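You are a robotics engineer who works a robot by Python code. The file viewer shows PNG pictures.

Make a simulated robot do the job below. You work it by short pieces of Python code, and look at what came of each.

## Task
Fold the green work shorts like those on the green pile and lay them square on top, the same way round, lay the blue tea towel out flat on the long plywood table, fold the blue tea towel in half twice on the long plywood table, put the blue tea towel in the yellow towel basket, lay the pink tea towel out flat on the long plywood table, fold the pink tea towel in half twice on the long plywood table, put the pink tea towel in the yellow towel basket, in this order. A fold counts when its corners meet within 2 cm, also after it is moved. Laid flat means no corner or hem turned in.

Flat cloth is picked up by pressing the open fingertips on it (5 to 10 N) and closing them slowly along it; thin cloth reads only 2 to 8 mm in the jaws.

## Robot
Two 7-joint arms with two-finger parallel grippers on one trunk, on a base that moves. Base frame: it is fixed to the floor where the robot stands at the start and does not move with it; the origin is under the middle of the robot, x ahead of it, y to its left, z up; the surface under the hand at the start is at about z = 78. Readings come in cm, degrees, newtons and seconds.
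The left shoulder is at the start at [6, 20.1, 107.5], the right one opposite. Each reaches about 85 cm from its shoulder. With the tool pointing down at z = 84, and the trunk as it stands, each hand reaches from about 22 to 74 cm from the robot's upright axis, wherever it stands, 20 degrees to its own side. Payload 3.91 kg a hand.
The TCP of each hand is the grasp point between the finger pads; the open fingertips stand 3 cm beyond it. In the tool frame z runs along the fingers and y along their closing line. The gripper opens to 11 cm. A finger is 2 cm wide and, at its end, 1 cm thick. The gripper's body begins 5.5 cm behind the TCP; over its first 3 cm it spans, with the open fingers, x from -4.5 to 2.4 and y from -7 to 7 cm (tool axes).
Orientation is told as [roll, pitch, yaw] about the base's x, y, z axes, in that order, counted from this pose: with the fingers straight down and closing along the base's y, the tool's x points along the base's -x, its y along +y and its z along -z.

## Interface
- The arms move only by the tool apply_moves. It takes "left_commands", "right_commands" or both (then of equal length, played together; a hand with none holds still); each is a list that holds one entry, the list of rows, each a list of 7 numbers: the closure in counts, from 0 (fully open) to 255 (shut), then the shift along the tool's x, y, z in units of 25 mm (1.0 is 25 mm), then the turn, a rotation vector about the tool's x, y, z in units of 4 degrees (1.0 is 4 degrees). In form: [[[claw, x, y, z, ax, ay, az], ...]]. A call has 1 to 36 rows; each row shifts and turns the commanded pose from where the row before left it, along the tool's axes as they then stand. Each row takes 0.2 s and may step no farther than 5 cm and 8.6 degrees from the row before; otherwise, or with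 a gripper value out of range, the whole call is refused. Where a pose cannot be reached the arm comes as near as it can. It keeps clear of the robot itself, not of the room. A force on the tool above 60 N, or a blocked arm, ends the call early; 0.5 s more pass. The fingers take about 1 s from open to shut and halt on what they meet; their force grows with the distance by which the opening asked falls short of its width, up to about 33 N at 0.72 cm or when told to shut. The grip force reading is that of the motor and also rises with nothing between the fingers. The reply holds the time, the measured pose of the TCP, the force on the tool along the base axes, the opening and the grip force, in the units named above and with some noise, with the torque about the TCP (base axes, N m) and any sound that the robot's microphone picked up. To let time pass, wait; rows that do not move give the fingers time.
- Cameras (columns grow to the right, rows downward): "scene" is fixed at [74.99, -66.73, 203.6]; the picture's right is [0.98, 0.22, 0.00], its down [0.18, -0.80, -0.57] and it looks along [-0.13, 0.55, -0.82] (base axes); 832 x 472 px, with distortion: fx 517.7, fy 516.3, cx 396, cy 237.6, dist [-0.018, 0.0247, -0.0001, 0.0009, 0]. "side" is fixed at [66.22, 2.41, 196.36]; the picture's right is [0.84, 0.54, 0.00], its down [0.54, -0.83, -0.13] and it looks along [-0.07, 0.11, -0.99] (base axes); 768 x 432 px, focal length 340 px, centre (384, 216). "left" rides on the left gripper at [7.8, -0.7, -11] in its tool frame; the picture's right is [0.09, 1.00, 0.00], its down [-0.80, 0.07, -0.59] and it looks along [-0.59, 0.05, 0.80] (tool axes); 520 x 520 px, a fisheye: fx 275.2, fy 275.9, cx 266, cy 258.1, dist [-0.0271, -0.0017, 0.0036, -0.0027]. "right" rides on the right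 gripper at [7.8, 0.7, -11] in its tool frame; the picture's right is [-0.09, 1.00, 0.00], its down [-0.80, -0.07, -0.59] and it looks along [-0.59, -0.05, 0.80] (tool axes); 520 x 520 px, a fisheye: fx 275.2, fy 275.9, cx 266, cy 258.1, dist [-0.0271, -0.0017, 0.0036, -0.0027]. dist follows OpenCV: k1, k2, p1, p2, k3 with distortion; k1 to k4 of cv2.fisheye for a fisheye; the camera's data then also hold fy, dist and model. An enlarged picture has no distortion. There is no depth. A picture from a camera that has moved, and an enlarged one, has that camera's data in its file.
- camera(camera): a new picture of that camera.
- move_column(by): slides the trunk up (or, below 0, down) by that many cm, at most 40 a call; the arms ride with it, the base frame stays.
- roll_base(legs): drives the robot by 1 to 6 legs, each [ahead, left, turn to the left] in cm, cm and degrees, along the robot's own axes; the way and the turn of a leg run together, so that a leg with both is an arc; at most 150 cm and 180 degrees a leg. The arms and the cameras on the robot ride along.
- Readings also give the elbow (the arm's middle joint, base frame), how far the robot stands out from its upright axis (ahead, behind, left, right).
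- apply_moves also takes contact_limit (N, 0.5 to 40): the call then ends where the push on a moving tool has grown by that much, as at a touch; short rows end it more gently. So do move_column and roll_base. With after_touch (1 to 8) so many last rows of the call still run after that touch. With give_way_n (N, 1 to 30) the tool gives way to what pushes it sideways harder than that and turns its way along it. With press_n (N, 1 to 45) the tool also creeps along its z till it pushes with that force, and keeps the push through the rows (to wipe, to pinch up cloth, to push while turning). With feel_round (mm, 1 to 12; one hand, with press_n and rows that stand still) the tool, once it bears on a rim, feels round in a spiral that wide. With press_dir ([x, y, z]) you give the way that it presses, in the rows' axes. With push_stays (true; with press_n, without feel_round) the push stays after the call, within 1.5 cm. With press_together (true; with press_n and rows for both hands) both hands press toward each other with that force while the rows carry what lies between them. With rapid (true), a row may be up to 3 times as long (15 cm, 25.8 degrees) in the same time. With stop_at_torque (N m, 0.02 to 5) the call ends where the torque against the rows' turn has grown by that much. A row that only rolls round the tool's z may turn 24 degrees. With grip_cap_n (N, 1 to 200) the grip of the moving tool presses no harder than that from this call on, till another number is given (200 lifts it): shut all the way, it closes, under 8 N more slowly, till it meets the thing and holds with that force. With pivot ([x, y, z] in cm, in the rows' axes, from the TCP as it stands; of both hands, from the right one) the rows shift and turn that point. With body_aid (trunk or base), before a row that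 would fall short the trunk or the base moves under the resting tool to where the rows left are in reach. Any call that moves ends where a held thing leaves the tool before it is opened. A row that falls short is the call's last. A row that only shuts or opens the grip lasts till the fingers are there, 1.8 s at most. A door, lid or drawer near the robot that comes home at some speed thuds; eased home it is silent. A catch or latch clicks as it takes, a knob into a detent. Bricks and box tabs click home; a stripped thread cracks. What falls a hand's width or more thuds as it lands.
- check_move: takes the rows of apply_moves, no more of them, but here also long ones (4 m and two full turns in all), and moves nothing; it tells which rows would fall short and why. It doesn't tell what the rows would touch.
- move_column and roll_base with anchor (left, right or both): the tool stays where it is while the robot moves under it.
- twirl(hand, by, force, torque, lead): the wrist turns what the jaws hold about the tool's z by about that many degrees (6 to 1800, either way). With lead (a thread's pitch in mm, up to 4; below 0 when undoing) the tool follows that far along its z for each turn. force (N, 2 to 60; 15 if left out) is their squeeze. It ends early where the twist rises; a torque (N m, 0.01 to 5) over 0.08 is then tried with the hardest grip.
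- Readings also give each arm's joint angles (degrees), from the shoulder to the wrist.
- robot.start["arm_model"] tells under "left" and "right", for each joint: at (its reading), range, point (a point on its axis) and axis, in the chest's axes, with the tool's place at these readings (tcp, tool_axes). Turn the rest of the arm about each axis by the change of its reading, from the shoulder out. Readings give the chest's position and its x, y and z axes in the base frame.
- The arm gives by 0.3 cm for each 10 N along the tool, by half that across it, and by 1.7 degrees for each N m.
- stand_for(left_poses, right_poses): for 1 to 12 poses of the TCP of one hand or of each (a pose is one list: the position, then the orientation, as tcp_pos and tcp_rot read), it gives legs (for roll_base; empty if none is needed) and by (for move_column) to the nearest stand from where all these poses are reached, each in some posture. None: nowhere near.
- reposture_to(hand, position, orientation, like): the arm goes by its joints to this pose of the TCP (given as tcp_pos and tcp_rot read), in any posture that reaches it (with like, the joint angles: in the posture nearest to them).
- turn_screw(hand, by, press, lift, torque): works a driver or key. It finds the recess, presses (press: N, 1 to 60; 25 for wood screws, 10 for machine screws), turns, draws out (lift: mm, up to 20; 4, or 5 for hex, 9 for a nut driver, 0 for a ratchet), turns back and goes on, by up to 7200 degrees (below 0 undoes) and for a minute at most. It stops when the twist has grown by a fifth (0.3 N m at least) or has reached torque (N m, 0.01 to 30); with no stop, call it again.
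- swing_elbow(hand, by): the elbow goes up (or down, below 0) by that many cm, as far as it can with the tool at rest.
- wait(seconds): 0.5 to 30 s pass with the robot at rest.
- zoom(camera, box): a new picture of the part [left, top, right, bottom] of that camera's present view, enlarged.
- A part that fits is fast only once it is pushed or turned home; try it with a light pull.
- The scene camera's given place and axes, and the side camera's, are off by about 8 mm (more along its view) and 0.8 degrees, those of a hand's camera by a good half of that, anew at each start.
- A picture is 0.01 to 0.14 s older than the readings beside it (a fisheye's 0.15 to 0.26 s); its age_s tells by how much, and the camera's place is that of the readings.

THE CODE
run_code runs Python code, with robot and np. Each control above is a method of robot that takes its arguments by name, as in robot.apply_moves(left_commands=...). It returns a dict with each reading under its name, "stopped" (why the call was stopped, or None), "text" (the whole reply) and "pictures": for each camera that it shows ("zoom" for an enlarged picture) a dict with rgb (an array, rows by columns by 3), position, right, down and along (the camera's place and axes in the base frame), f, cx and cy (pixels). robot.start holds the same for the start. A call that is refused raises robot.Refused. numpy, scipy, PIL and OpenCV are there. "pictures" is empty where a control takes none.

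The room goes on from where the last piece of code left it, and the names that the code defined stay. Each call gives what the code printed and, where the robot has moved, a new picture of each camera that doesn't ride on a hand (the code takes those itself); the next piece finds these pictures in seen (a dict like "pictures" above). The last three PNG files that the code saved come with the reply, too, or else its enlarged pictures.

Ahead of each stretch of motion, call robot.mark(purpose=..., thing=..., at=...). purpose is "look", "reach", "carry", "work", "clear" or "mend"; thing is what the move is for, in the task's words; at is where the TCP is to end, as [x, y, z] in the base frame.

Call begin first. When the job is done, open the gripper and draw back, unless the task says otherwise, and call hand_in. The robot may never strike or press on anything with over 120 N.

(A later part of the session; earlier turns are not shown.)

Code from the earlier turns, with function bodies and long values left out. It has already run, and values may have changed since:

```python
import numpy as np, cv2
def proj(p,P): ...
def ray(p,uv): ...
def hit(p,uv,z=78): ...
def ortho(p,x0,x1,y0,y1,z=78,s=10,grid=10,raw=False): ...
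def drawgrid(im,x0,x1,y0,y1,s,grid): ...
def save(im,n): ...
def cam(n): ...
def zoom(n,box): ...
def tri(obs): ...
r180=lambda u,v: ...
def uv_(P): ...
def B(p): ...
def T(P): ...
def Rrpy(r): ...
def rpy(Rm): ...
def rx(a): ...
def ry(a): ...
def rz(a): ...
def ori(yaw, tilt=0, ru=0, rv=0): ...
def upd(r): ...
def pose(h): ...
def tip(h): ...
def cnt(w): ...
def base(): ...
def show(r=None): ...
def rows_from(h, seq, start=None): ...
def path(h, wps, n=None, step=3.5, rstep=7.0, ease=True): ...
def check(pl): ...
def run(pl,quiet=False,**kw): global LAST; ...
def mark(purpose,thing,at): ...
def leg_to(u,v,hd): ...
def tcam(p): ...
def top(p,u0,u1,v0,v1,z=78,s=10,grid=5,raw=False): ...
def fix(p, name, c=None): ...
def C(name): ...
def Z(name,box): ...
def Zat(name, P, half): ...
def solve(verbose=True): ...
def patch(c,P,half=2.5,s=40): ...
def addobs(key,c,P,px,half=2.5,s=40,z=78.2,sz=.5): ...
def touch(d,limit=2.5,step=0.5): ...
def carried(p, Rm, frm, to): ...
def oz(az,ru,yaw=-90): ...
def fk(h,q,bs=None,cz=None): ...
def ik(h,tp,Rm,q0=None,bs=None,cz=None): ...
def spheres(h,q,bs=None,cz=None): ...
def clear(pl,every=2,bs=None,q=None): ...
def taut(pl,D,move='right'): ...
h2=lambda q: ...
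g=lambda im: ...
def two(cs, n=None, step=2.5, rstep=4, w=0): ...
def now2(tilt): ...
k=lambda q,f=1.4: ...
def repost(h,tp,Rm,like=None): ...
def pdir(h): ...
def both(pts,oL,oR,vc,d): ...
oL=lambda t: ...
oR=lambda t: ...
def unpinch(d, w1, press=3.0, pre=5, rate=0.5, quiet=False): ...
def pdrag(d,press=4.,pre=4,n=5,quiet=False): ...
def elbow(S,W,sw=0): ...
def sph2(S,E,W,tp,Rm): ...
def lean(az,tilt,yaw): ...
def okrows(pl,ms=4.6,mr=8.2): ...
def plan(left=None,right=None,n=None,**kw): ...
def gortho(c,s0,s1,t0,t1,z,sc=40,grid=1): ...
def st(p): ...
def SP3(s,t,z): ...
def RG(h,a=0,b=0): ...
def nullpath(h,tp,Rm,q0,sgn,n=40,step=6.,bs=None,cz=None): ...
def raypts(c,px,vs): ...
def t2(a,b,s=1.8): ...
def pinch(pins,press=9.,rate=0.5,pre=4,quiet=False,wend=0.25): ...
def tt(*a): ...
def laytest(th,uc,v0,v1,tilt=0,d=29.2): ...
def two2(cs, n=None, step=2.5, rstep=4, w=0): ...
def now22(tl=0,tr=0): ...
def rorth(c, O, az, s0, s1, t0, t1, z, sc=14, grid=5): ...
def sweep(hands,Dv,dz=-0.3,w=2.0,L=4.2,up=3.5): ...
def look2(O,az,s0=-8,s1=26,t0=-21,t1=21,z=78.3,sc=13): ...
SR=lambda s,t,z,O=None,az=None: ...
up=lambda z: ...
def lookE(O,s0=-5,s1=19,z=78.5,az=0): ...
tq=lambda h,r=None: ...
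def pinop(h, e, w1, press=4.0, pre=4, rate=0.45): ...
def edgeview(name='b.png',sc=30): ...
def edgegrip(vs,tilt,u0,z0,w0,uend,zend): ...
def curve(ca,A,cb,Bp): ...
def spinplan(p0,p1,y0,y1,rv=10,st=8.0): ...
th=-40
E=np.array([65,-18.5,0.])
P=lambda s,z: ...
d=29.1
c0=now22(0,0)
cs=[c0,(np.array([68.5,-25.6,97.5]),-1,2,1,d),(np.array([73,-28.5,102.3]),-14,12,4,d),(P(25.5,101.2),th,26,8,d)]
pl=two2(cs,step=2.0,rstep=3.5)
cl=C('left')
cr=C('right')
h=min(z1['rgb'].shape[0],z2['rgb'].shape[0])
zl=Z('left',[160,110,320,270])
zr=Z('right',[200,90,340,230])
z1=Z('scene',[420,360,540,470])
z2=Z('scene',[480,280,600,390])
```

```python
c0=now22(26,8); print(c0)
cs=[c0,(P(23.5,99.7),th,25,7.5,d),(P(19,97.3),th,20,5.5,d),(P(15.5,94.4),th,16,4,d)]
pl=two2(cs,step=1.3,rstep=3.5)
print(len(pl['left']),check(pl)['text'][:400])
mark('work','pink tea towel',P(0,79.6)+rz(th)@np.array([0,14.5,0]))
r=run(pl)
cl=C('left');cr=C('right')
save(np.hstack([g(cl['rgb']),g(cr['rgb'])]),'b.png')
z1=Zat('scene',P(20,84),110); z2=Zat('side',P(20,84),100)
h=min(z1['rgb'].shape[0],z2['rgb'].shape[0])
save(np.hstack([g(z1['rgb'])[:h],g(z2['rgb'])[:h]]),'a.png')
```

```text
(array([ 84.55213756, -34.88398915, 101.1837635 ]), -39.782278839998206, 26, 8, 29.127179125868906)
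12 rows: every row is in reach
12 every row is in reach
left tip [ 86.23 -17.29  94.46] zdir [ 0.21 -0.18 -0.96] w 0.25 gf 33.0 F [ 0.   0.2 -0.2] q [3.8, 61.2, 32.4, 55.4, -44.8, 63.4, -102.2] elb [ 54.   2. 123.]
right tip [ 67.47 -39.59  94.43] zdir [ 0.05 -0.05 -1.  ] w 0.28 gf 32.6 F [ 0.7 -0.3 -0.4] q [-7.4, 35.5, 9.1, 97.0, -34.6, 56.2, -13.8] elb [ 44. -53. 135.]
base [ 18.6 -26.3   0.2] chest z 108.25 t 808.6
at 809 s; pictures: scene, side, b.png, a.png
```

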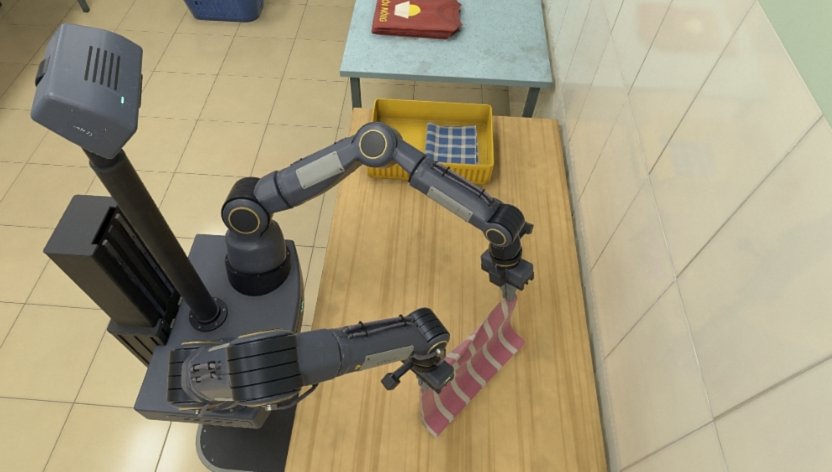

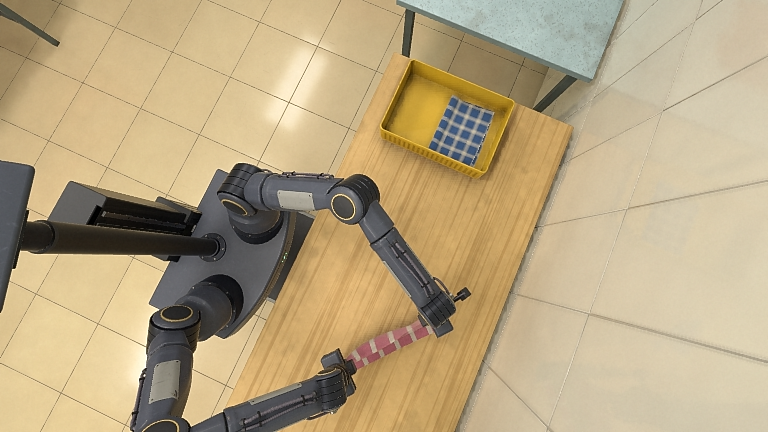

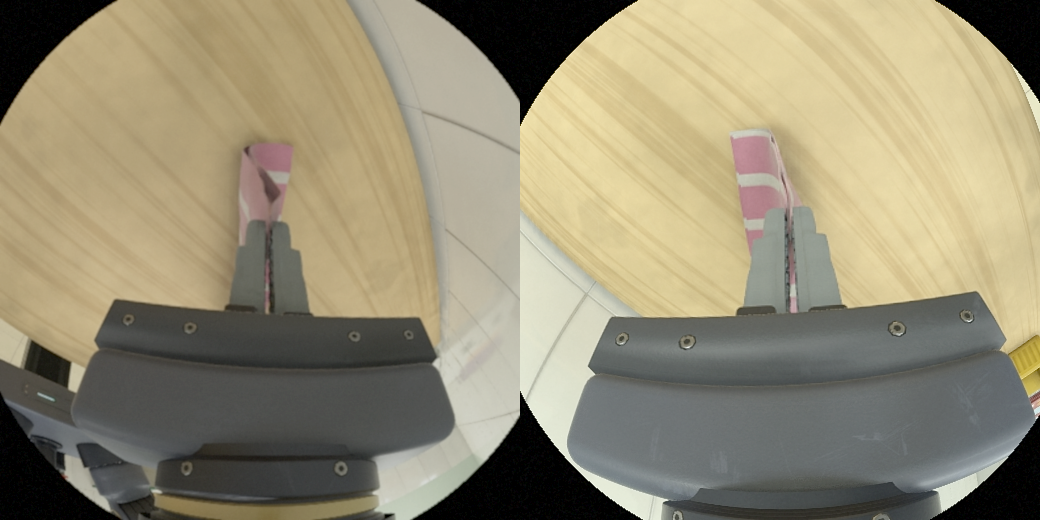

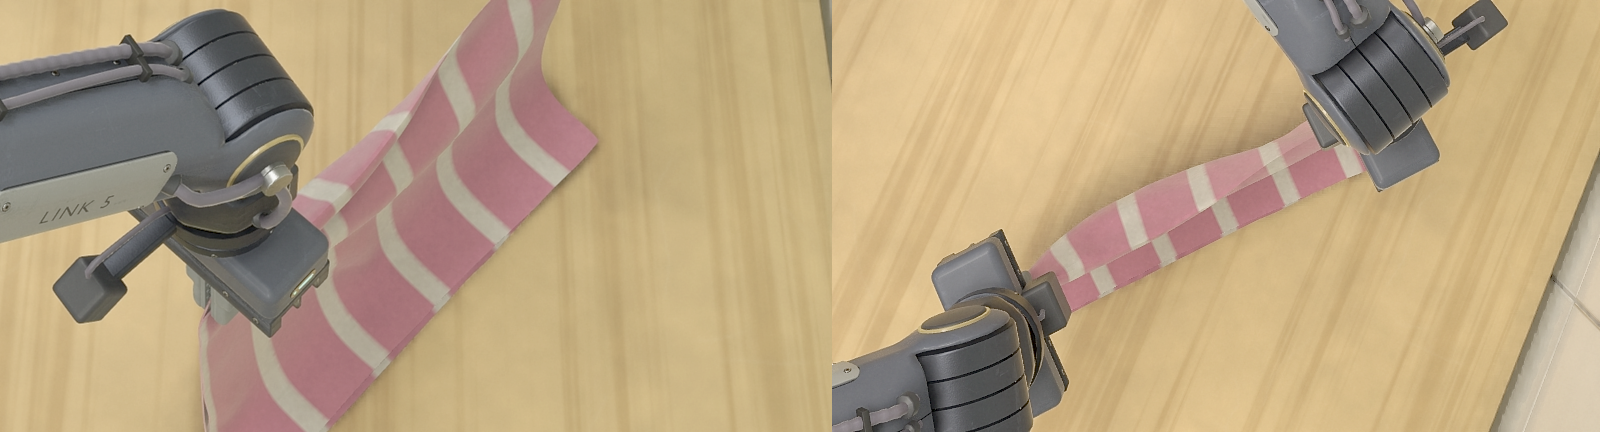

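```python
zl=Z('left',[220,120,310,210]); zr=Z('right',[195,110,285,200])
save(np.hstack([g(zl['rgb']),g(zr['rgb'])]),'b.png')
z1=Z('scene',[470,320,545,375]); 
save(g(z1['rgb']),'a.png')
z2=Z('scene',[410,385,490,445]); 
save(g(z2['rgb']),'c.png')
```

```text
at 809 s; pictures: b.png, a.png, c.png
```

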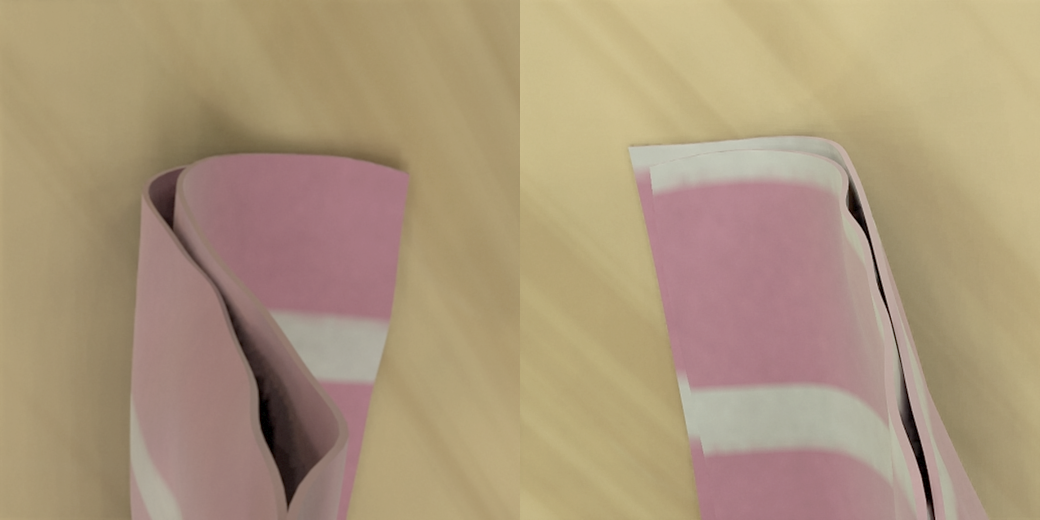

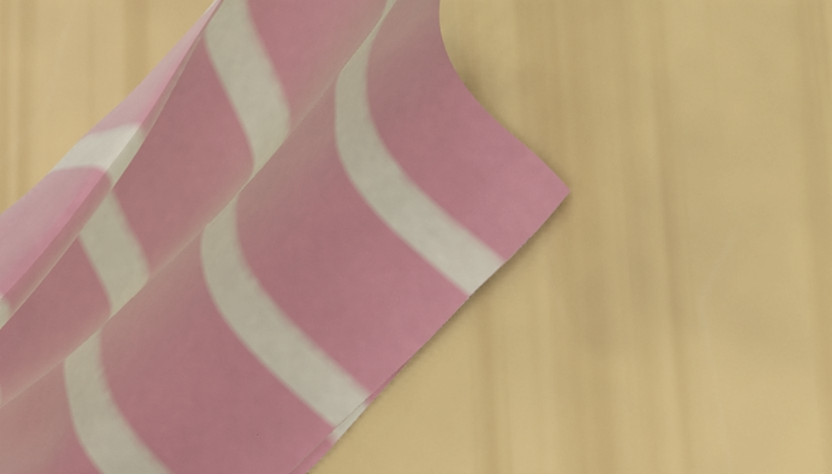

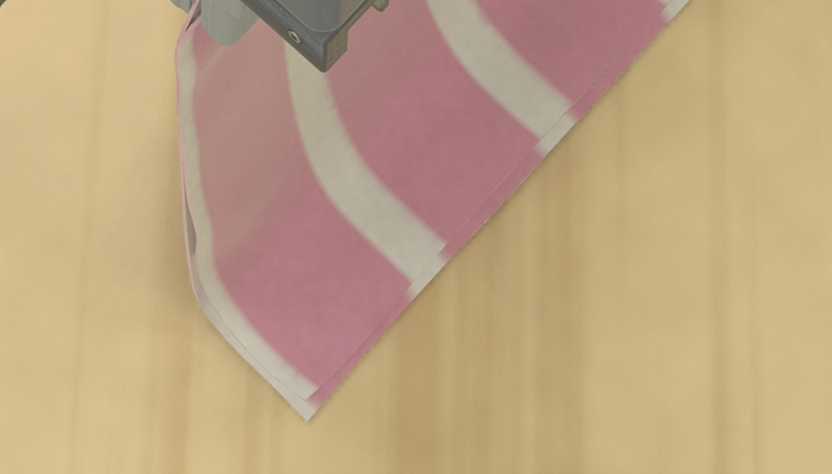

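```python
def st(p): 
    q=rz(-th)@(np.array([p[0],p[1],0])-E); return np.round([q[0],q[1],p[2]],2)
for name,obs in [('L top corner',[(zl,(408,172)),(z1,(571,191))]),('L stripe out',[(zl,(388,321)),(z1,(502,262))]),('L stripe in',[(zl,(375,381)),(z1,(469,294))]),
                 ('R low corner',[(zr,(109,147)),(z2,(308,419))]),('R top corner',[(zr,(131,166)),(z2,(311,397))]),('R low stripe',[(zr,(158,374)),(z2,(411,301))])]:
    X,e=tri(obs); print(name,st(X),e)
import cv2
a=cv2.resize(g(zl['rgb'])[120:230,140:440],None,fx=3.4,fy=3.4,interpolation=cv2.INTER_CUBIC)
a=np.clip((a.astype(float)-60)*1.9,0,255).astype(np.uint8)
save(a,'a.png')
z3=Z('side',[370,315,450,365]); save(g(z3['rgb']),'b.png')
```

```text
L top corner [23.6  16.13 78.32] [0.04, 0.04]
L stripe out [23.53 12.83 78.46] [0.01, 0.01]
L stripe in [23.43 11.36 78.42] [0.01, 0.01]
R low corner [ 22.96 -17.32  77.4 ] [0.08, 0.08]
R top corner [ 22.59 -16.84  77.35] [0.02, 0.02]
R low stripe [ 22.88 -12.54  77.51] [0.17, 0.17]
at 809 s; pictures: a.png, b.png
```

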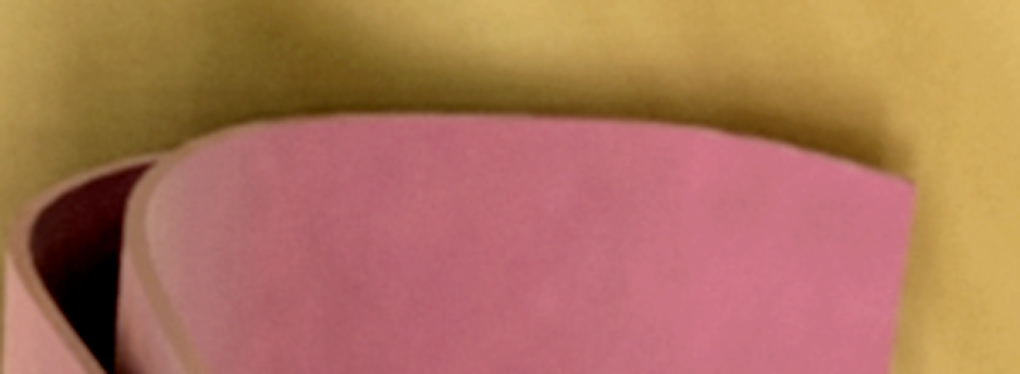

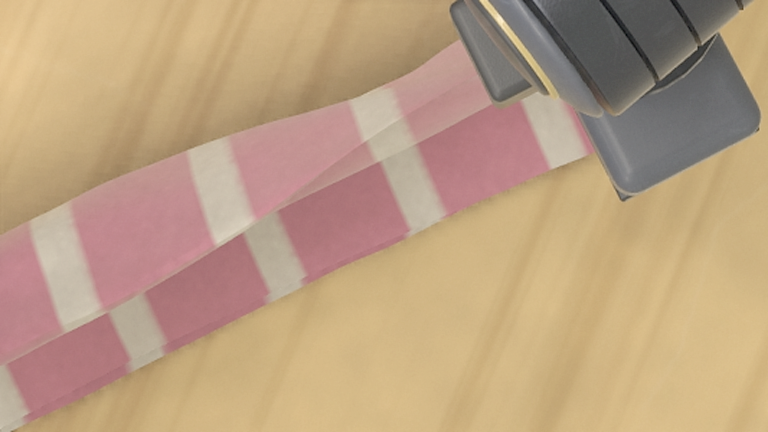

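```python
c0=now22(16,4)
cs=[c0,(P(19.5,99.0),th,19,5.5,d),(P(22.5,103.6),th,22,7,d)]
pl=two2(cs,step=1.5,rstep=3.5)
print(len(pl['left']),check(pl)['text'][:400])
mark('mend','pink tea towel',pl['left'][-1][0])
r=run(pl)
cl=C('left');cr=C('right')
zl=Z('left',[170,110,310,250]); zr=Z('right',[200,100,340,240])
save(np.hstack([g(zl['rgb']),g(zr['rgb'])]),'b.png')
z1=Zat('scene',P(22,90),110); z2=Zat('side',P(22,90),100)
h=min(z1['rgb'].shape[0],z2['rgb'].shape[0])
save(np.hstack([g(z1['rgb'])[:h],g(z2['rgb'])[:h]]),'a.png')
```

```text
10 rows: every row is in reach
10 every row is in reach
left tip [ 91.65 -21.93 103.57] zdir [ 0.28 -0.24 -0.93] w 0.25 gf 32.7 F [ 0.2  0.2 -0.7] q [-8.3, 68.7, 33.9, 24.3, -42.5, 77.5, -110.4] elb [ 56.  -6. 121.]
right tip [ 72.88 -44.17 103.55] zdir [ 0.09 -0.08 -0.99] w 0.28 gf 32.9 F [ 0.4 -0.1 -0.3] q [-4.5, 32.6, 11.4, 80.5, -33.0, 71.4, -24.4] elb [ 43. -54. 135.]
base [ 18.6 -26.3   0.2] chest z 108.18 t 811.6
at 813 s; pictures: scene, side, b.png, a.png
```

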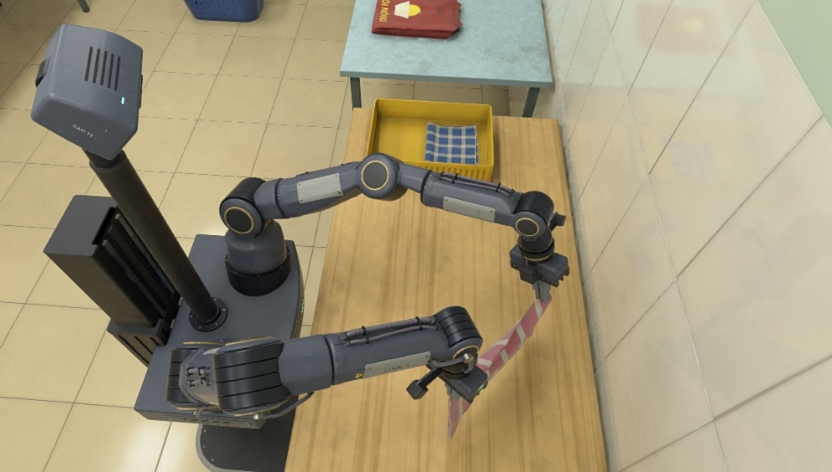

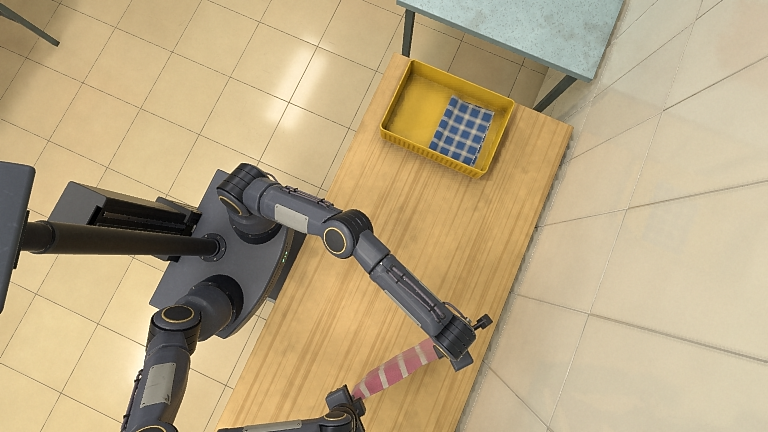

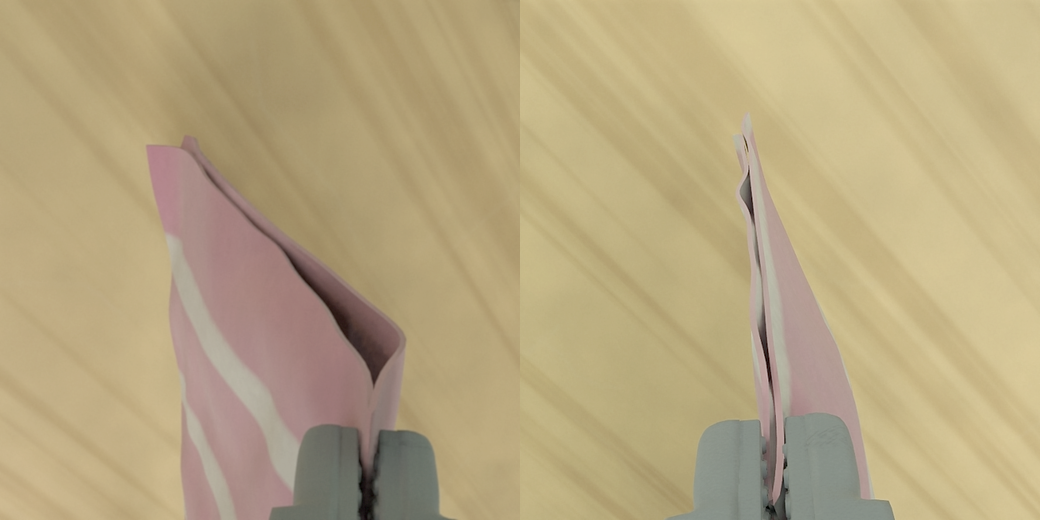

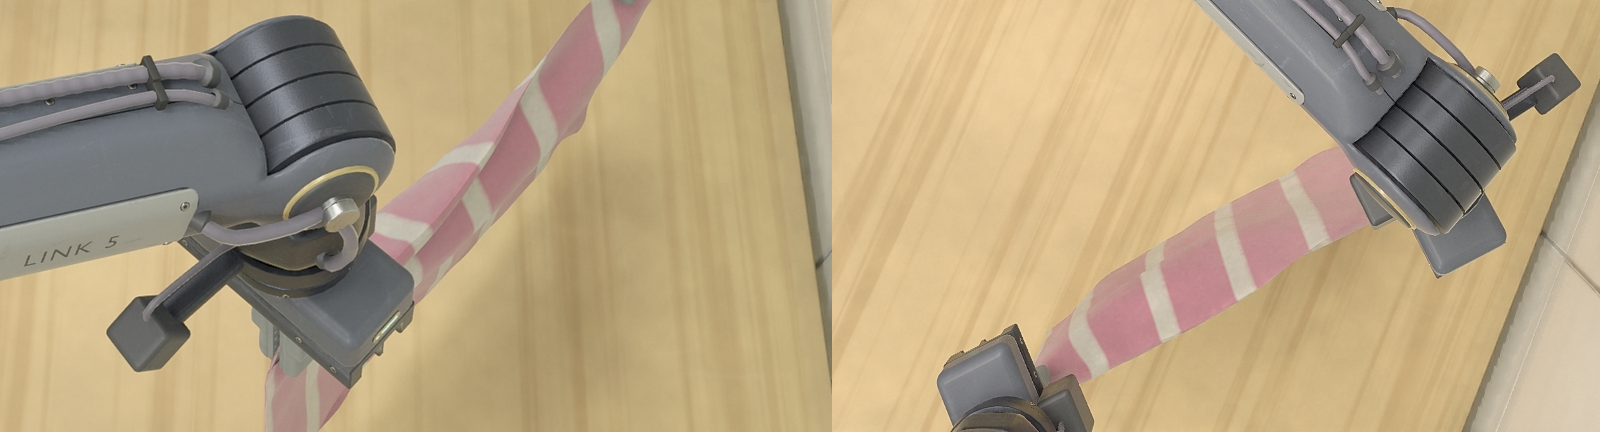

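```python
c0=now22(22,7)
cs=[c0,(P(21.9,101.2),th,22,7,d),(P(19.8,99.8),th,20.5,6,d),(P(16.5,98.3),th,18,5,d)]
pl=two2(cs,step=1.2,rstep=3.5)
print(len(pl['left']),check(pl)['text'][:400])
mark('work','pink tea towel',P(-3.5,79.6)+rz(th)@np.array([0,14.5,0]))
r=run(pl)
zl=Z('left',[190,110,300,220]); zr=Z('right',[200,100,310,210])
save(np.hstack([g(zl['rgb']),g(zr['rgb'])]),'b.png')
z1=Zat('scene',SR(20,12,80),55)
save(g(z1['rgb']),'a.png')
```

```text
10 rows: every row is in reach
10 every row is in reach
left tip [ 86.96 -17.92  98.33] zdir [ 0.24 -0.2  -0.95] w 0.25 gf 32.9 F [ 0.1 -0.2 -0.4] q [1.7, 59.2, 32.3, 52.1, -42.5, 66.0, -103.9] elb [ 54.   1. 124.]
right tip [ 68.33 -40.24  98.33] zdir [ 0.07 -0.06 -1.  ] w 0.28 gf 33.2 F [ 0.5 -0.1 -0.2] q [-7.4, 32.4, 10.9, 93.9, -34.2, 61.8, -15.2] elb [ 43. -54. 136.]
base [ 18.6 -26.3   0.2] chest z 108.18 t 815.4
at 816 s; pictures: scene, side, b.png, a.png
```

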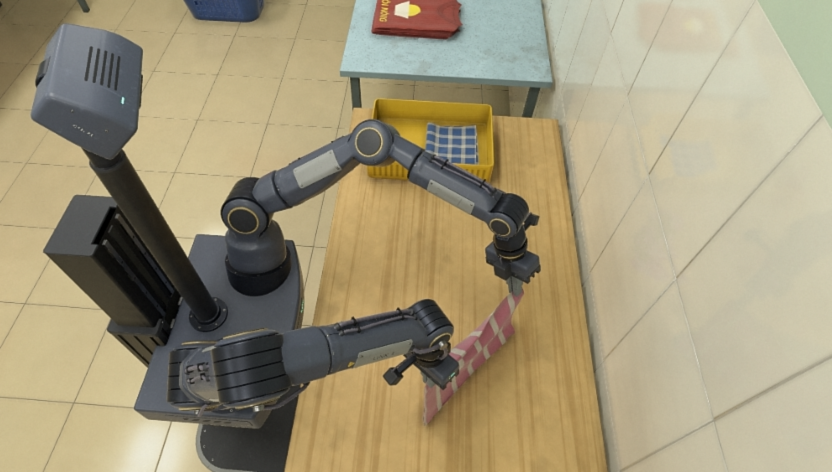

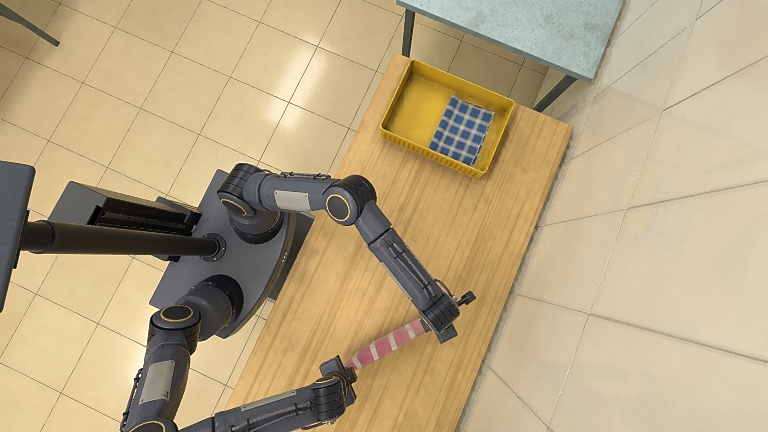

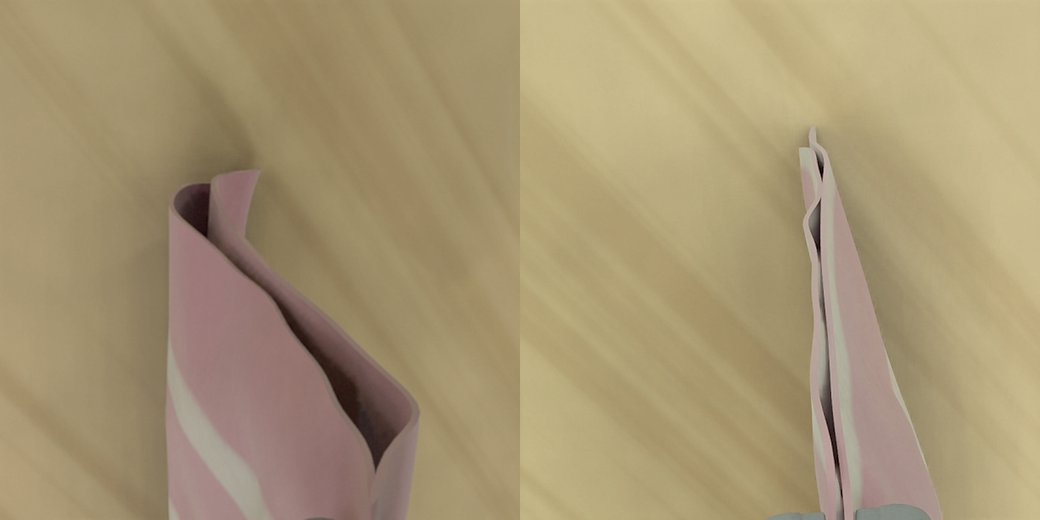

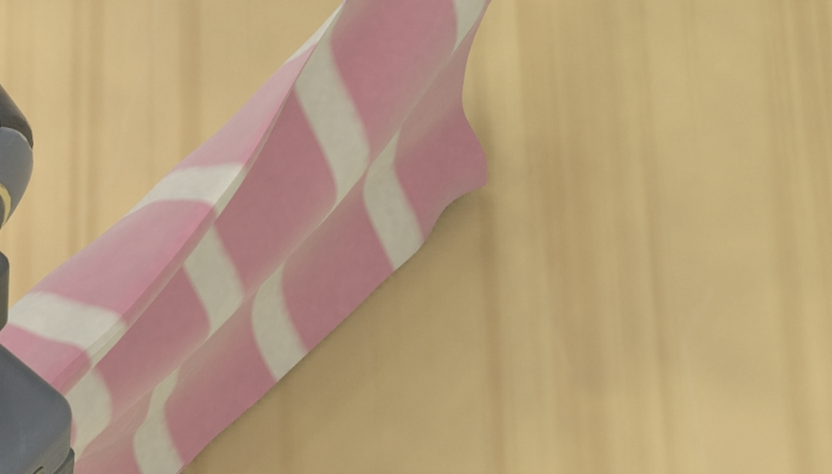

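```python
c0=now22(18,5)
cs=[c0,(P(13.0,96.6),th,15,4,d)]
pl=two2(cs,step=1.2,rstep=3.5)
r=run(pl)
zl=Z('left',[215,110,305,200]); zr=Z('right',[200,100,290,190])
save(np.hstack([g(zl['rgb']),g(zr['rgb'])]),'b.png')
z1=Zat('scene',SR(18,12,80),55)
save(g(z1['rgb']),'a.png')
z2=Zat('side',SR(18,12,80),55)
save(g(z2['rgb']),'c.png')
```

```text
left tip [ 84.29 -15.64  96.57] zdir [ 0.2  -0.17 -0.97] w 0.25 gf 33.0 F [-0.2 -0.3 -0.4] q [5.3, 56.4, 33.1, 60.0, -44.2, 65.2, -101.7] elb [ 53.   3. 125.]
right tip [ 65.56 -38.    96.59] zdir [ 0.05 -0.04 -1.  ] w 0.28 gf 32.5 F [ 0.5 -0.1 -0.5] q [-8.9, 32.1, 11.4, 99.4, -33.6, 58.4, -11.3] elb [ 42. -53. 136.]
base [ 18.6 -26.3   0.2] chest z 108.15 t 817.4
at 818 s; pictures: scene, side, b.png, a.png, c.png
```

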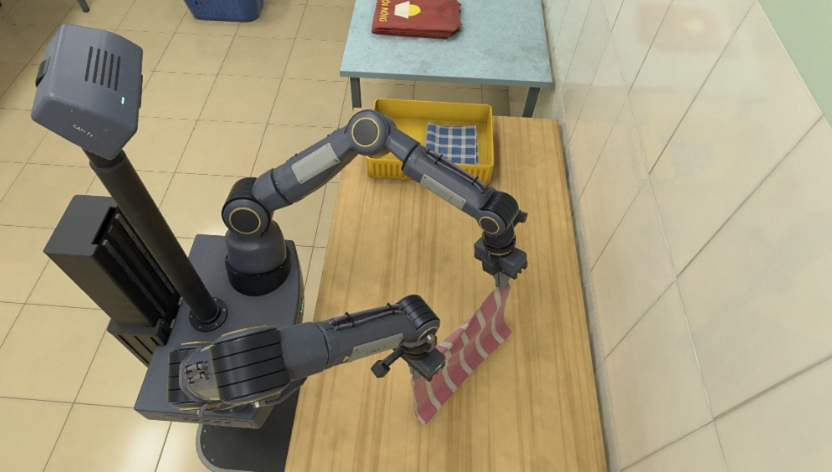

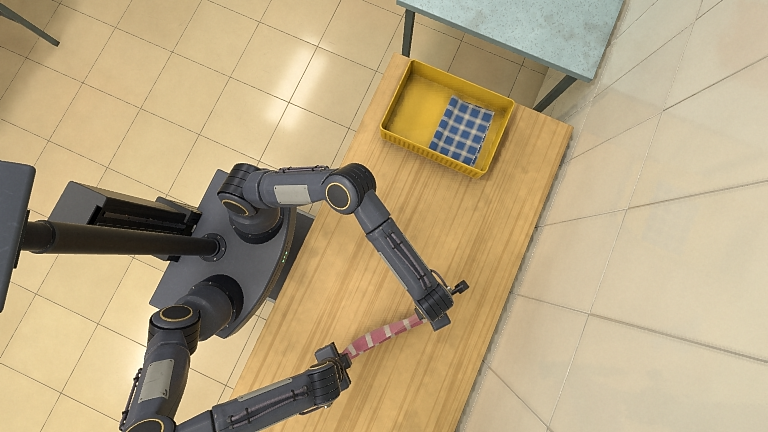

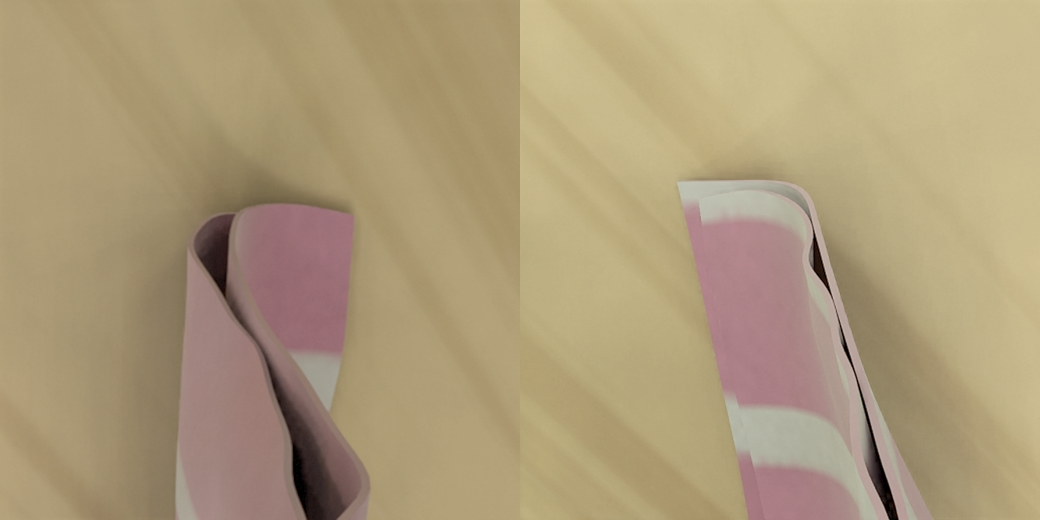

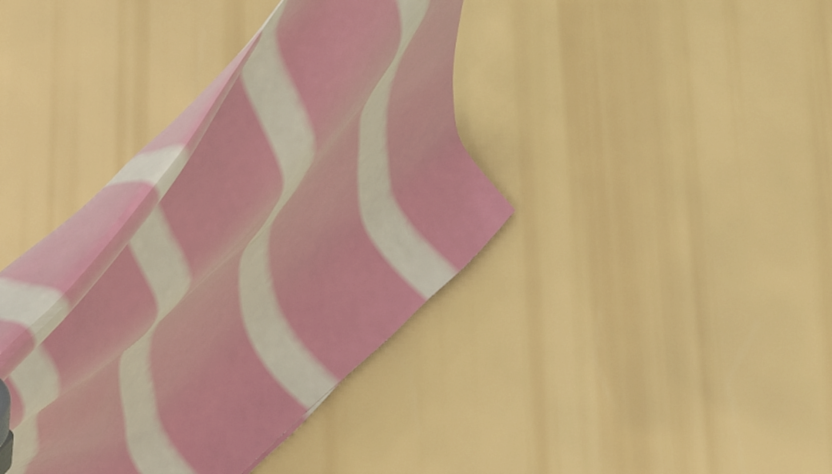

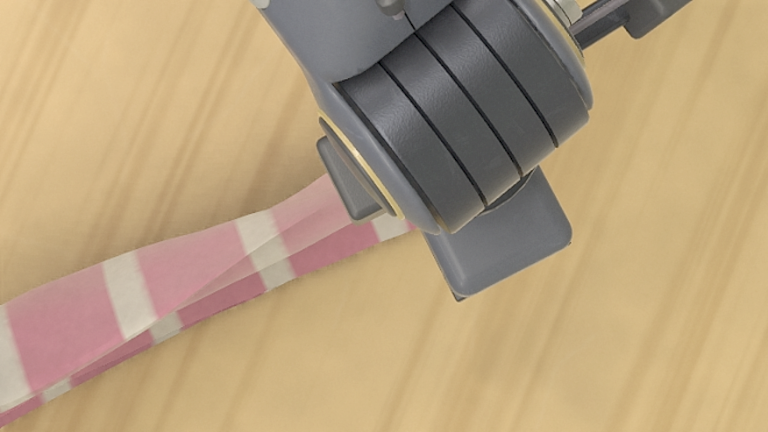

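```python
c0=now22(15,4)
cs=[c0,(P(4.5,88.5),th,7,2,d),(P(-4.7,79.6),th,0,0,d)]
pl=two2(cs,step=1.6,rstep=3.5)
print(len(pl['left']),check(pl)['text'][:400])
_=clear(pl,every=4)
r=run(pl)
E=P(-4.7,0).copy(); print(E)
cl=C('left');cr=C('right')
save(np.hstack([g(cl['rgb']),g(cr['rgb'])]),'b.png')
z1=Zat('scene',SR(11,0,78.3),120); z2=Zat('side',SR(11,0,78.3),110)
save(np.hstack([rorth(z2,E,th,-4,26,-20,20,78.3,sc=16,grid=2),rorth(z1,E,th,-4,26,-20,20,78.3,sc=16,grid=2)]),'a.png')
save(np.hstack([rorth(cl,E,th,-4,26,4,20,78.3,sc=24,grid=2),rorth(cr,E,th,-4,26,-20,-4,78.3,sc=24,grid=2)]),'c.png')
```

```text
18 rows: every row is in reach
18 every row is in reach
row, arm-arm gap, ik err [(0, 17.3, 0.0), (4, 17.2, 0.0), (8, 17.1, 0.0), (12, 17.1, 0.0), (16, 17.1, 0.0), (17, 17.1, 0.0)]
{'left': array([ 19.,  56.,  22.,  88., -53.,  50., -97.]), 'right': array([-30.,  55.,   1., 116., -45.,  26.,  24.])}
left tip [70.8  -4.42 79.63] zdir [-0.  0. -1.] w 0.25 gf 33.3 F [-0.  -0.3 -0.2] q [17.2, 55.0, 20.9, 89.2, -52.6, 49.4, -95.4] elb [ 51.   9. 124.]
right tip [ 52.12 -26.54  79.66] zdir [ 0. -0. -1.] w 0.28 gf 32.8 F [ 0.4 -0.4 -0.3] q [-30.4, 54.4, 0.8, 117.7, -45.8, 25.4, 25.7] elb [ 48. -40. 131.]
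base [ 18.6 -26.3   0.2] chest z 108.16 t 822.3
[ 61.39959112 -15.47889823   0.        ]
at 822 s; pictures: scene, side, b.png, a.png, c.png
```

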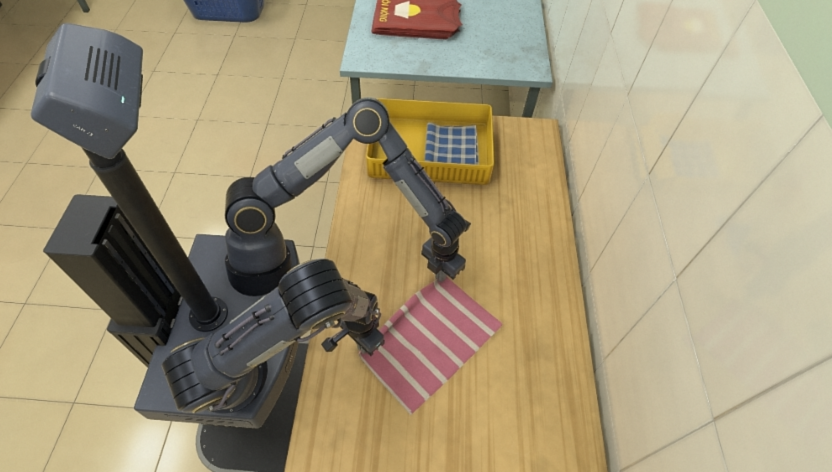

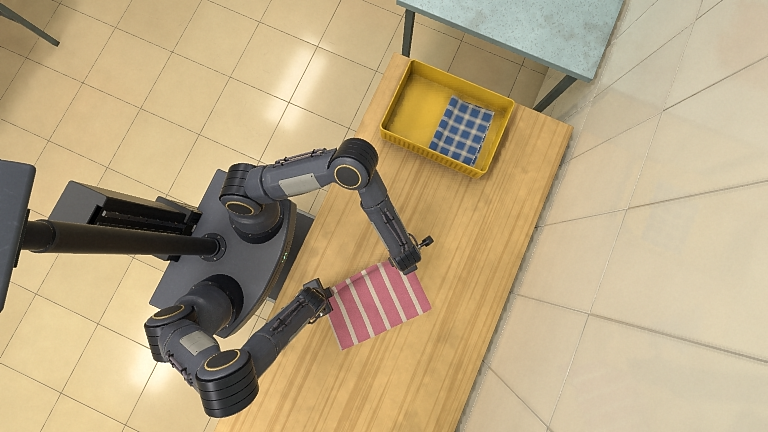

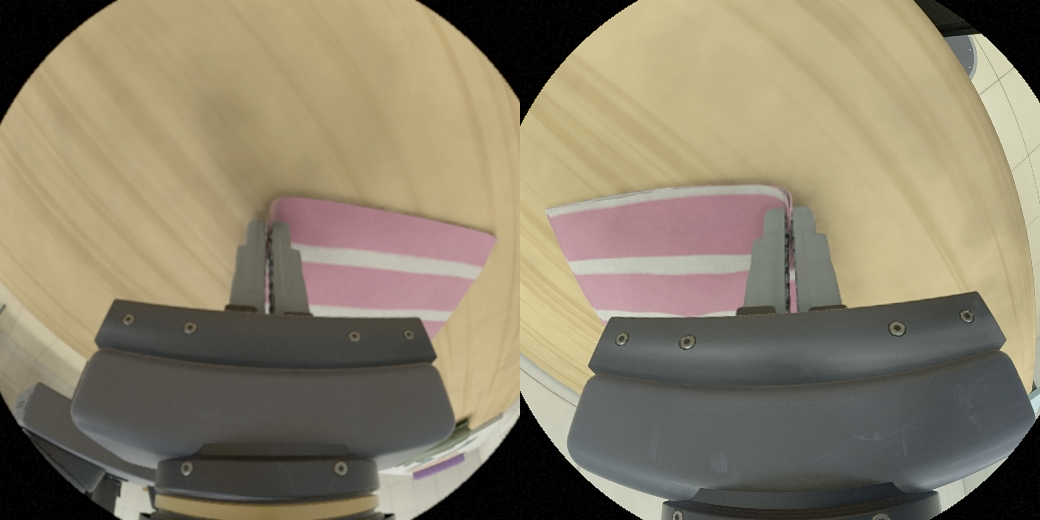

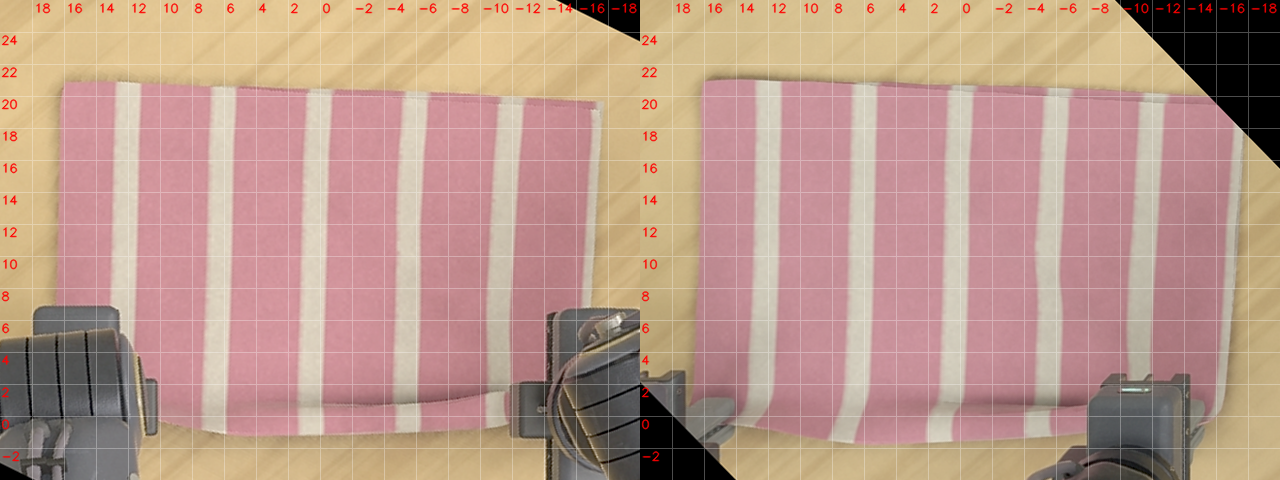

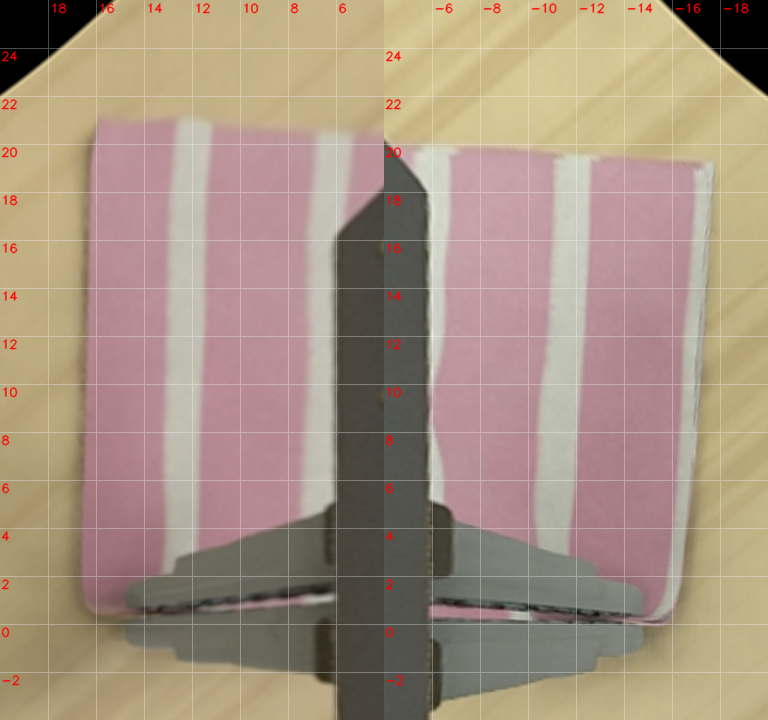

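```python
z1=Zat('scene',SR(0,0,79),55); save(g(z1['rgb']),'a.png')
zl=Z('left',[420,190,520,290]); zr=Z('right',[10,170,110,270])
save(np.hstack([g(zl['rgb']),g(zr['rgb'])]),'b.png')
z2=Zat('side',SR(0,0,79),55); save(g(z2['rgb']),'c.png')
```

```text
at 822 s; pictures: a.png, b.png, c.png
```

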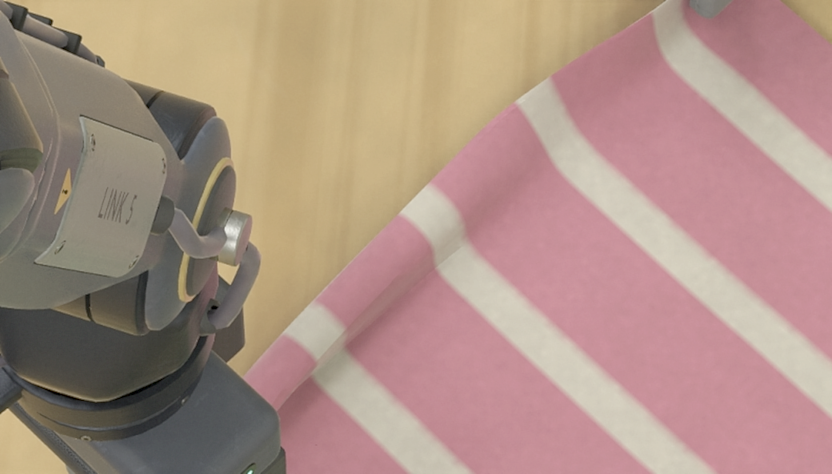

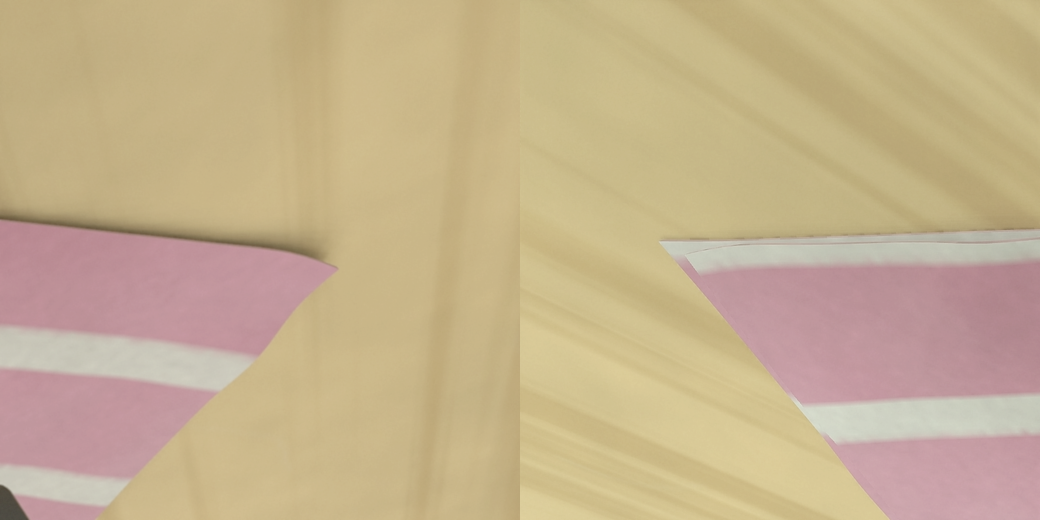

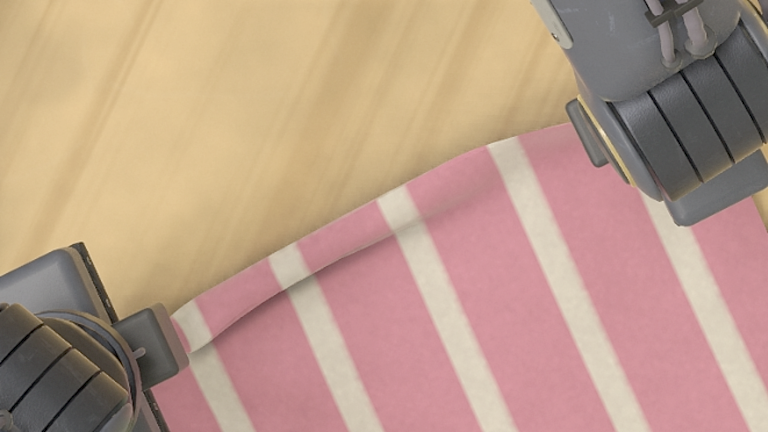

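```python
c0=now22(0,0); print(c0)
for tl,tr in [(30,25),(35,35),(40,45)]:
    cs=[c0,(SR(-1.2,0,79.5),th,tl,tr,29.3)]
    pl=two2(cs,step=1.2,rstep=4)
    print(tl,tr,len(pl['left']),check(pl)['text'][:600])
    _=clear(pl,every=4)
```

```text
(array([ 61.45972341, -15.4817436 ,  79.64501599]), -40.16519783435732, 0, 0, 28.952820104742628)
10 rows: every row is in reach
30 25 10 every row is in reach
row, arm-arm gap, ik err [(0, 17.0, 0.0), (4, 17.1, 0.0), (8, 12.8, 0.0), (9, 12.4, 0.0)]
{'left': array([  38.,   49.,   25.,  107.,  -59.,   11., -101.]), 'right': array([-65.,  66., -16., 118., -53.,  27.,  55.])}
11 rows: every row is in reach
35 35 11 every row is in reach
row, arm-arm gap, ik err [(0, 17.0, 0.0), (4, 17.0, 0.0), (8, 9.8, 0.0), (10, 8.2, 0.0)]
{'left': array([  42.,   50.,   27.,  108.,  -61.,    5., -103.]), 'right': array([-74.,  71., -18., 116., -53.,  32.,  63.])}
14 rows: right hand would fall short: row 11, 12 (row 11: the arm would meet the robot's body; short by 0.3 cm and 4.0 degrees; the last pose is in reach with the trunk moved by -5.0 cm; with body_aid the robot looks for a place from which the rows are in reach)
40 45 14 right hand would fall short: row 11, 12 (row 11: the arm would meet the robot's body; short by 0.3 cm and 4.0 degrees; the last pose is in reach with the trunk moved by -5.0 cm; with body_aid the robot looks for a place from which the rows are in reach)
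row, arm-arm gap, ik err [(0, 17.0, 0.0), (4, 17.1, 0.0), (8, 10.5, 0.0), (12, 4.7, 0.0), (13, 4.3, 0.0)]
{'left': array([  47.,   52.,   29.,  109.,  -63.,    1., -105.]), 'right': array([-80.,  78., -19., 113., -51.,  39.,  67.])}
at 822 s; pictures: scene, side
```

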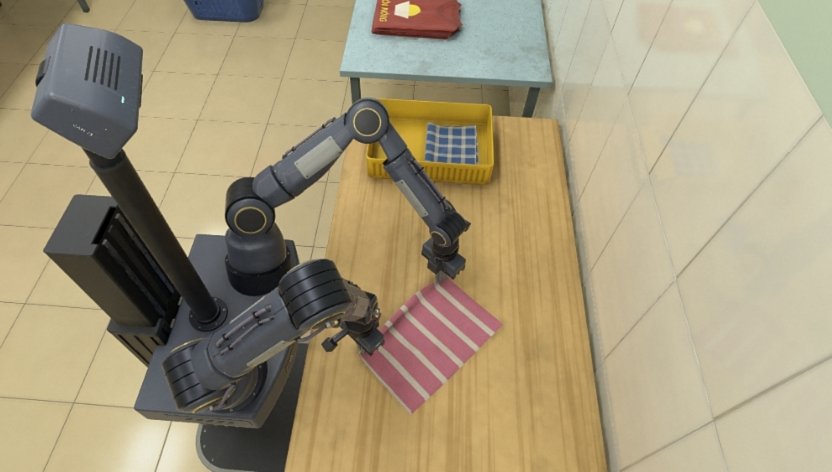

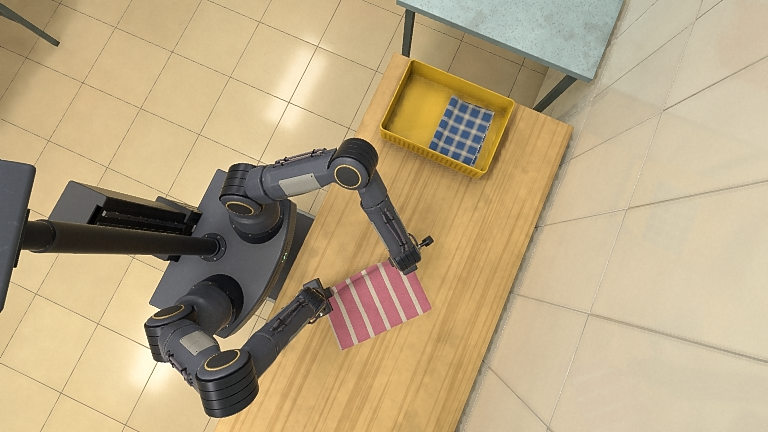

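```python
cs=[c0,(SR(-1.3,0,79.5),th-0.8,15,28,29.35)]
pl=two2(cs,step=1.2,rstep=4)
print(check(pl)['text'][:300])
r=run(pl)
z1=Zat('scene',SR(0,0,79),60); save(g(z1['rgb']),'a.png')
zl=Z('left',[200,150,400,350]); zr=Z('right',[150,140,350,340])
save(np.hstack([g(zl['rgb']),g(zr['rgb'])]),'b.png')
z2=Zat('side',SR(0,0,79),55); save(g(z2['rgb']),'c.png')
```

```text
9 rows: every row is in reach
every row is in reach
left tip [69.89 -3.51 79.47] zdir [ 0.19 -0.17 -0.97] w 0.25 gf 33.2 F [-0.1 -0.1 -0.5] q [27.2, 49.9, 22.8, 100.6, -56.1, 29.6, -97.7] elb [ 47.  13. 125.]
right tip [ 50.79 -25.75  79.49] zdir [ 0.35 -0.31 -0.89] w 0.28 gf 33.2 F [0.6 0.1 0.5] q [-66.4, 66.6, -15.2, 118.0, -54.9, 29.6, 60.4] elb [ 37. -24. 131.]
base [ 18.6 -26.3   0.2] chest z 108.27 t 824.6
at 825 s; pictures: scene, side, a.png, b.png, c.png
```

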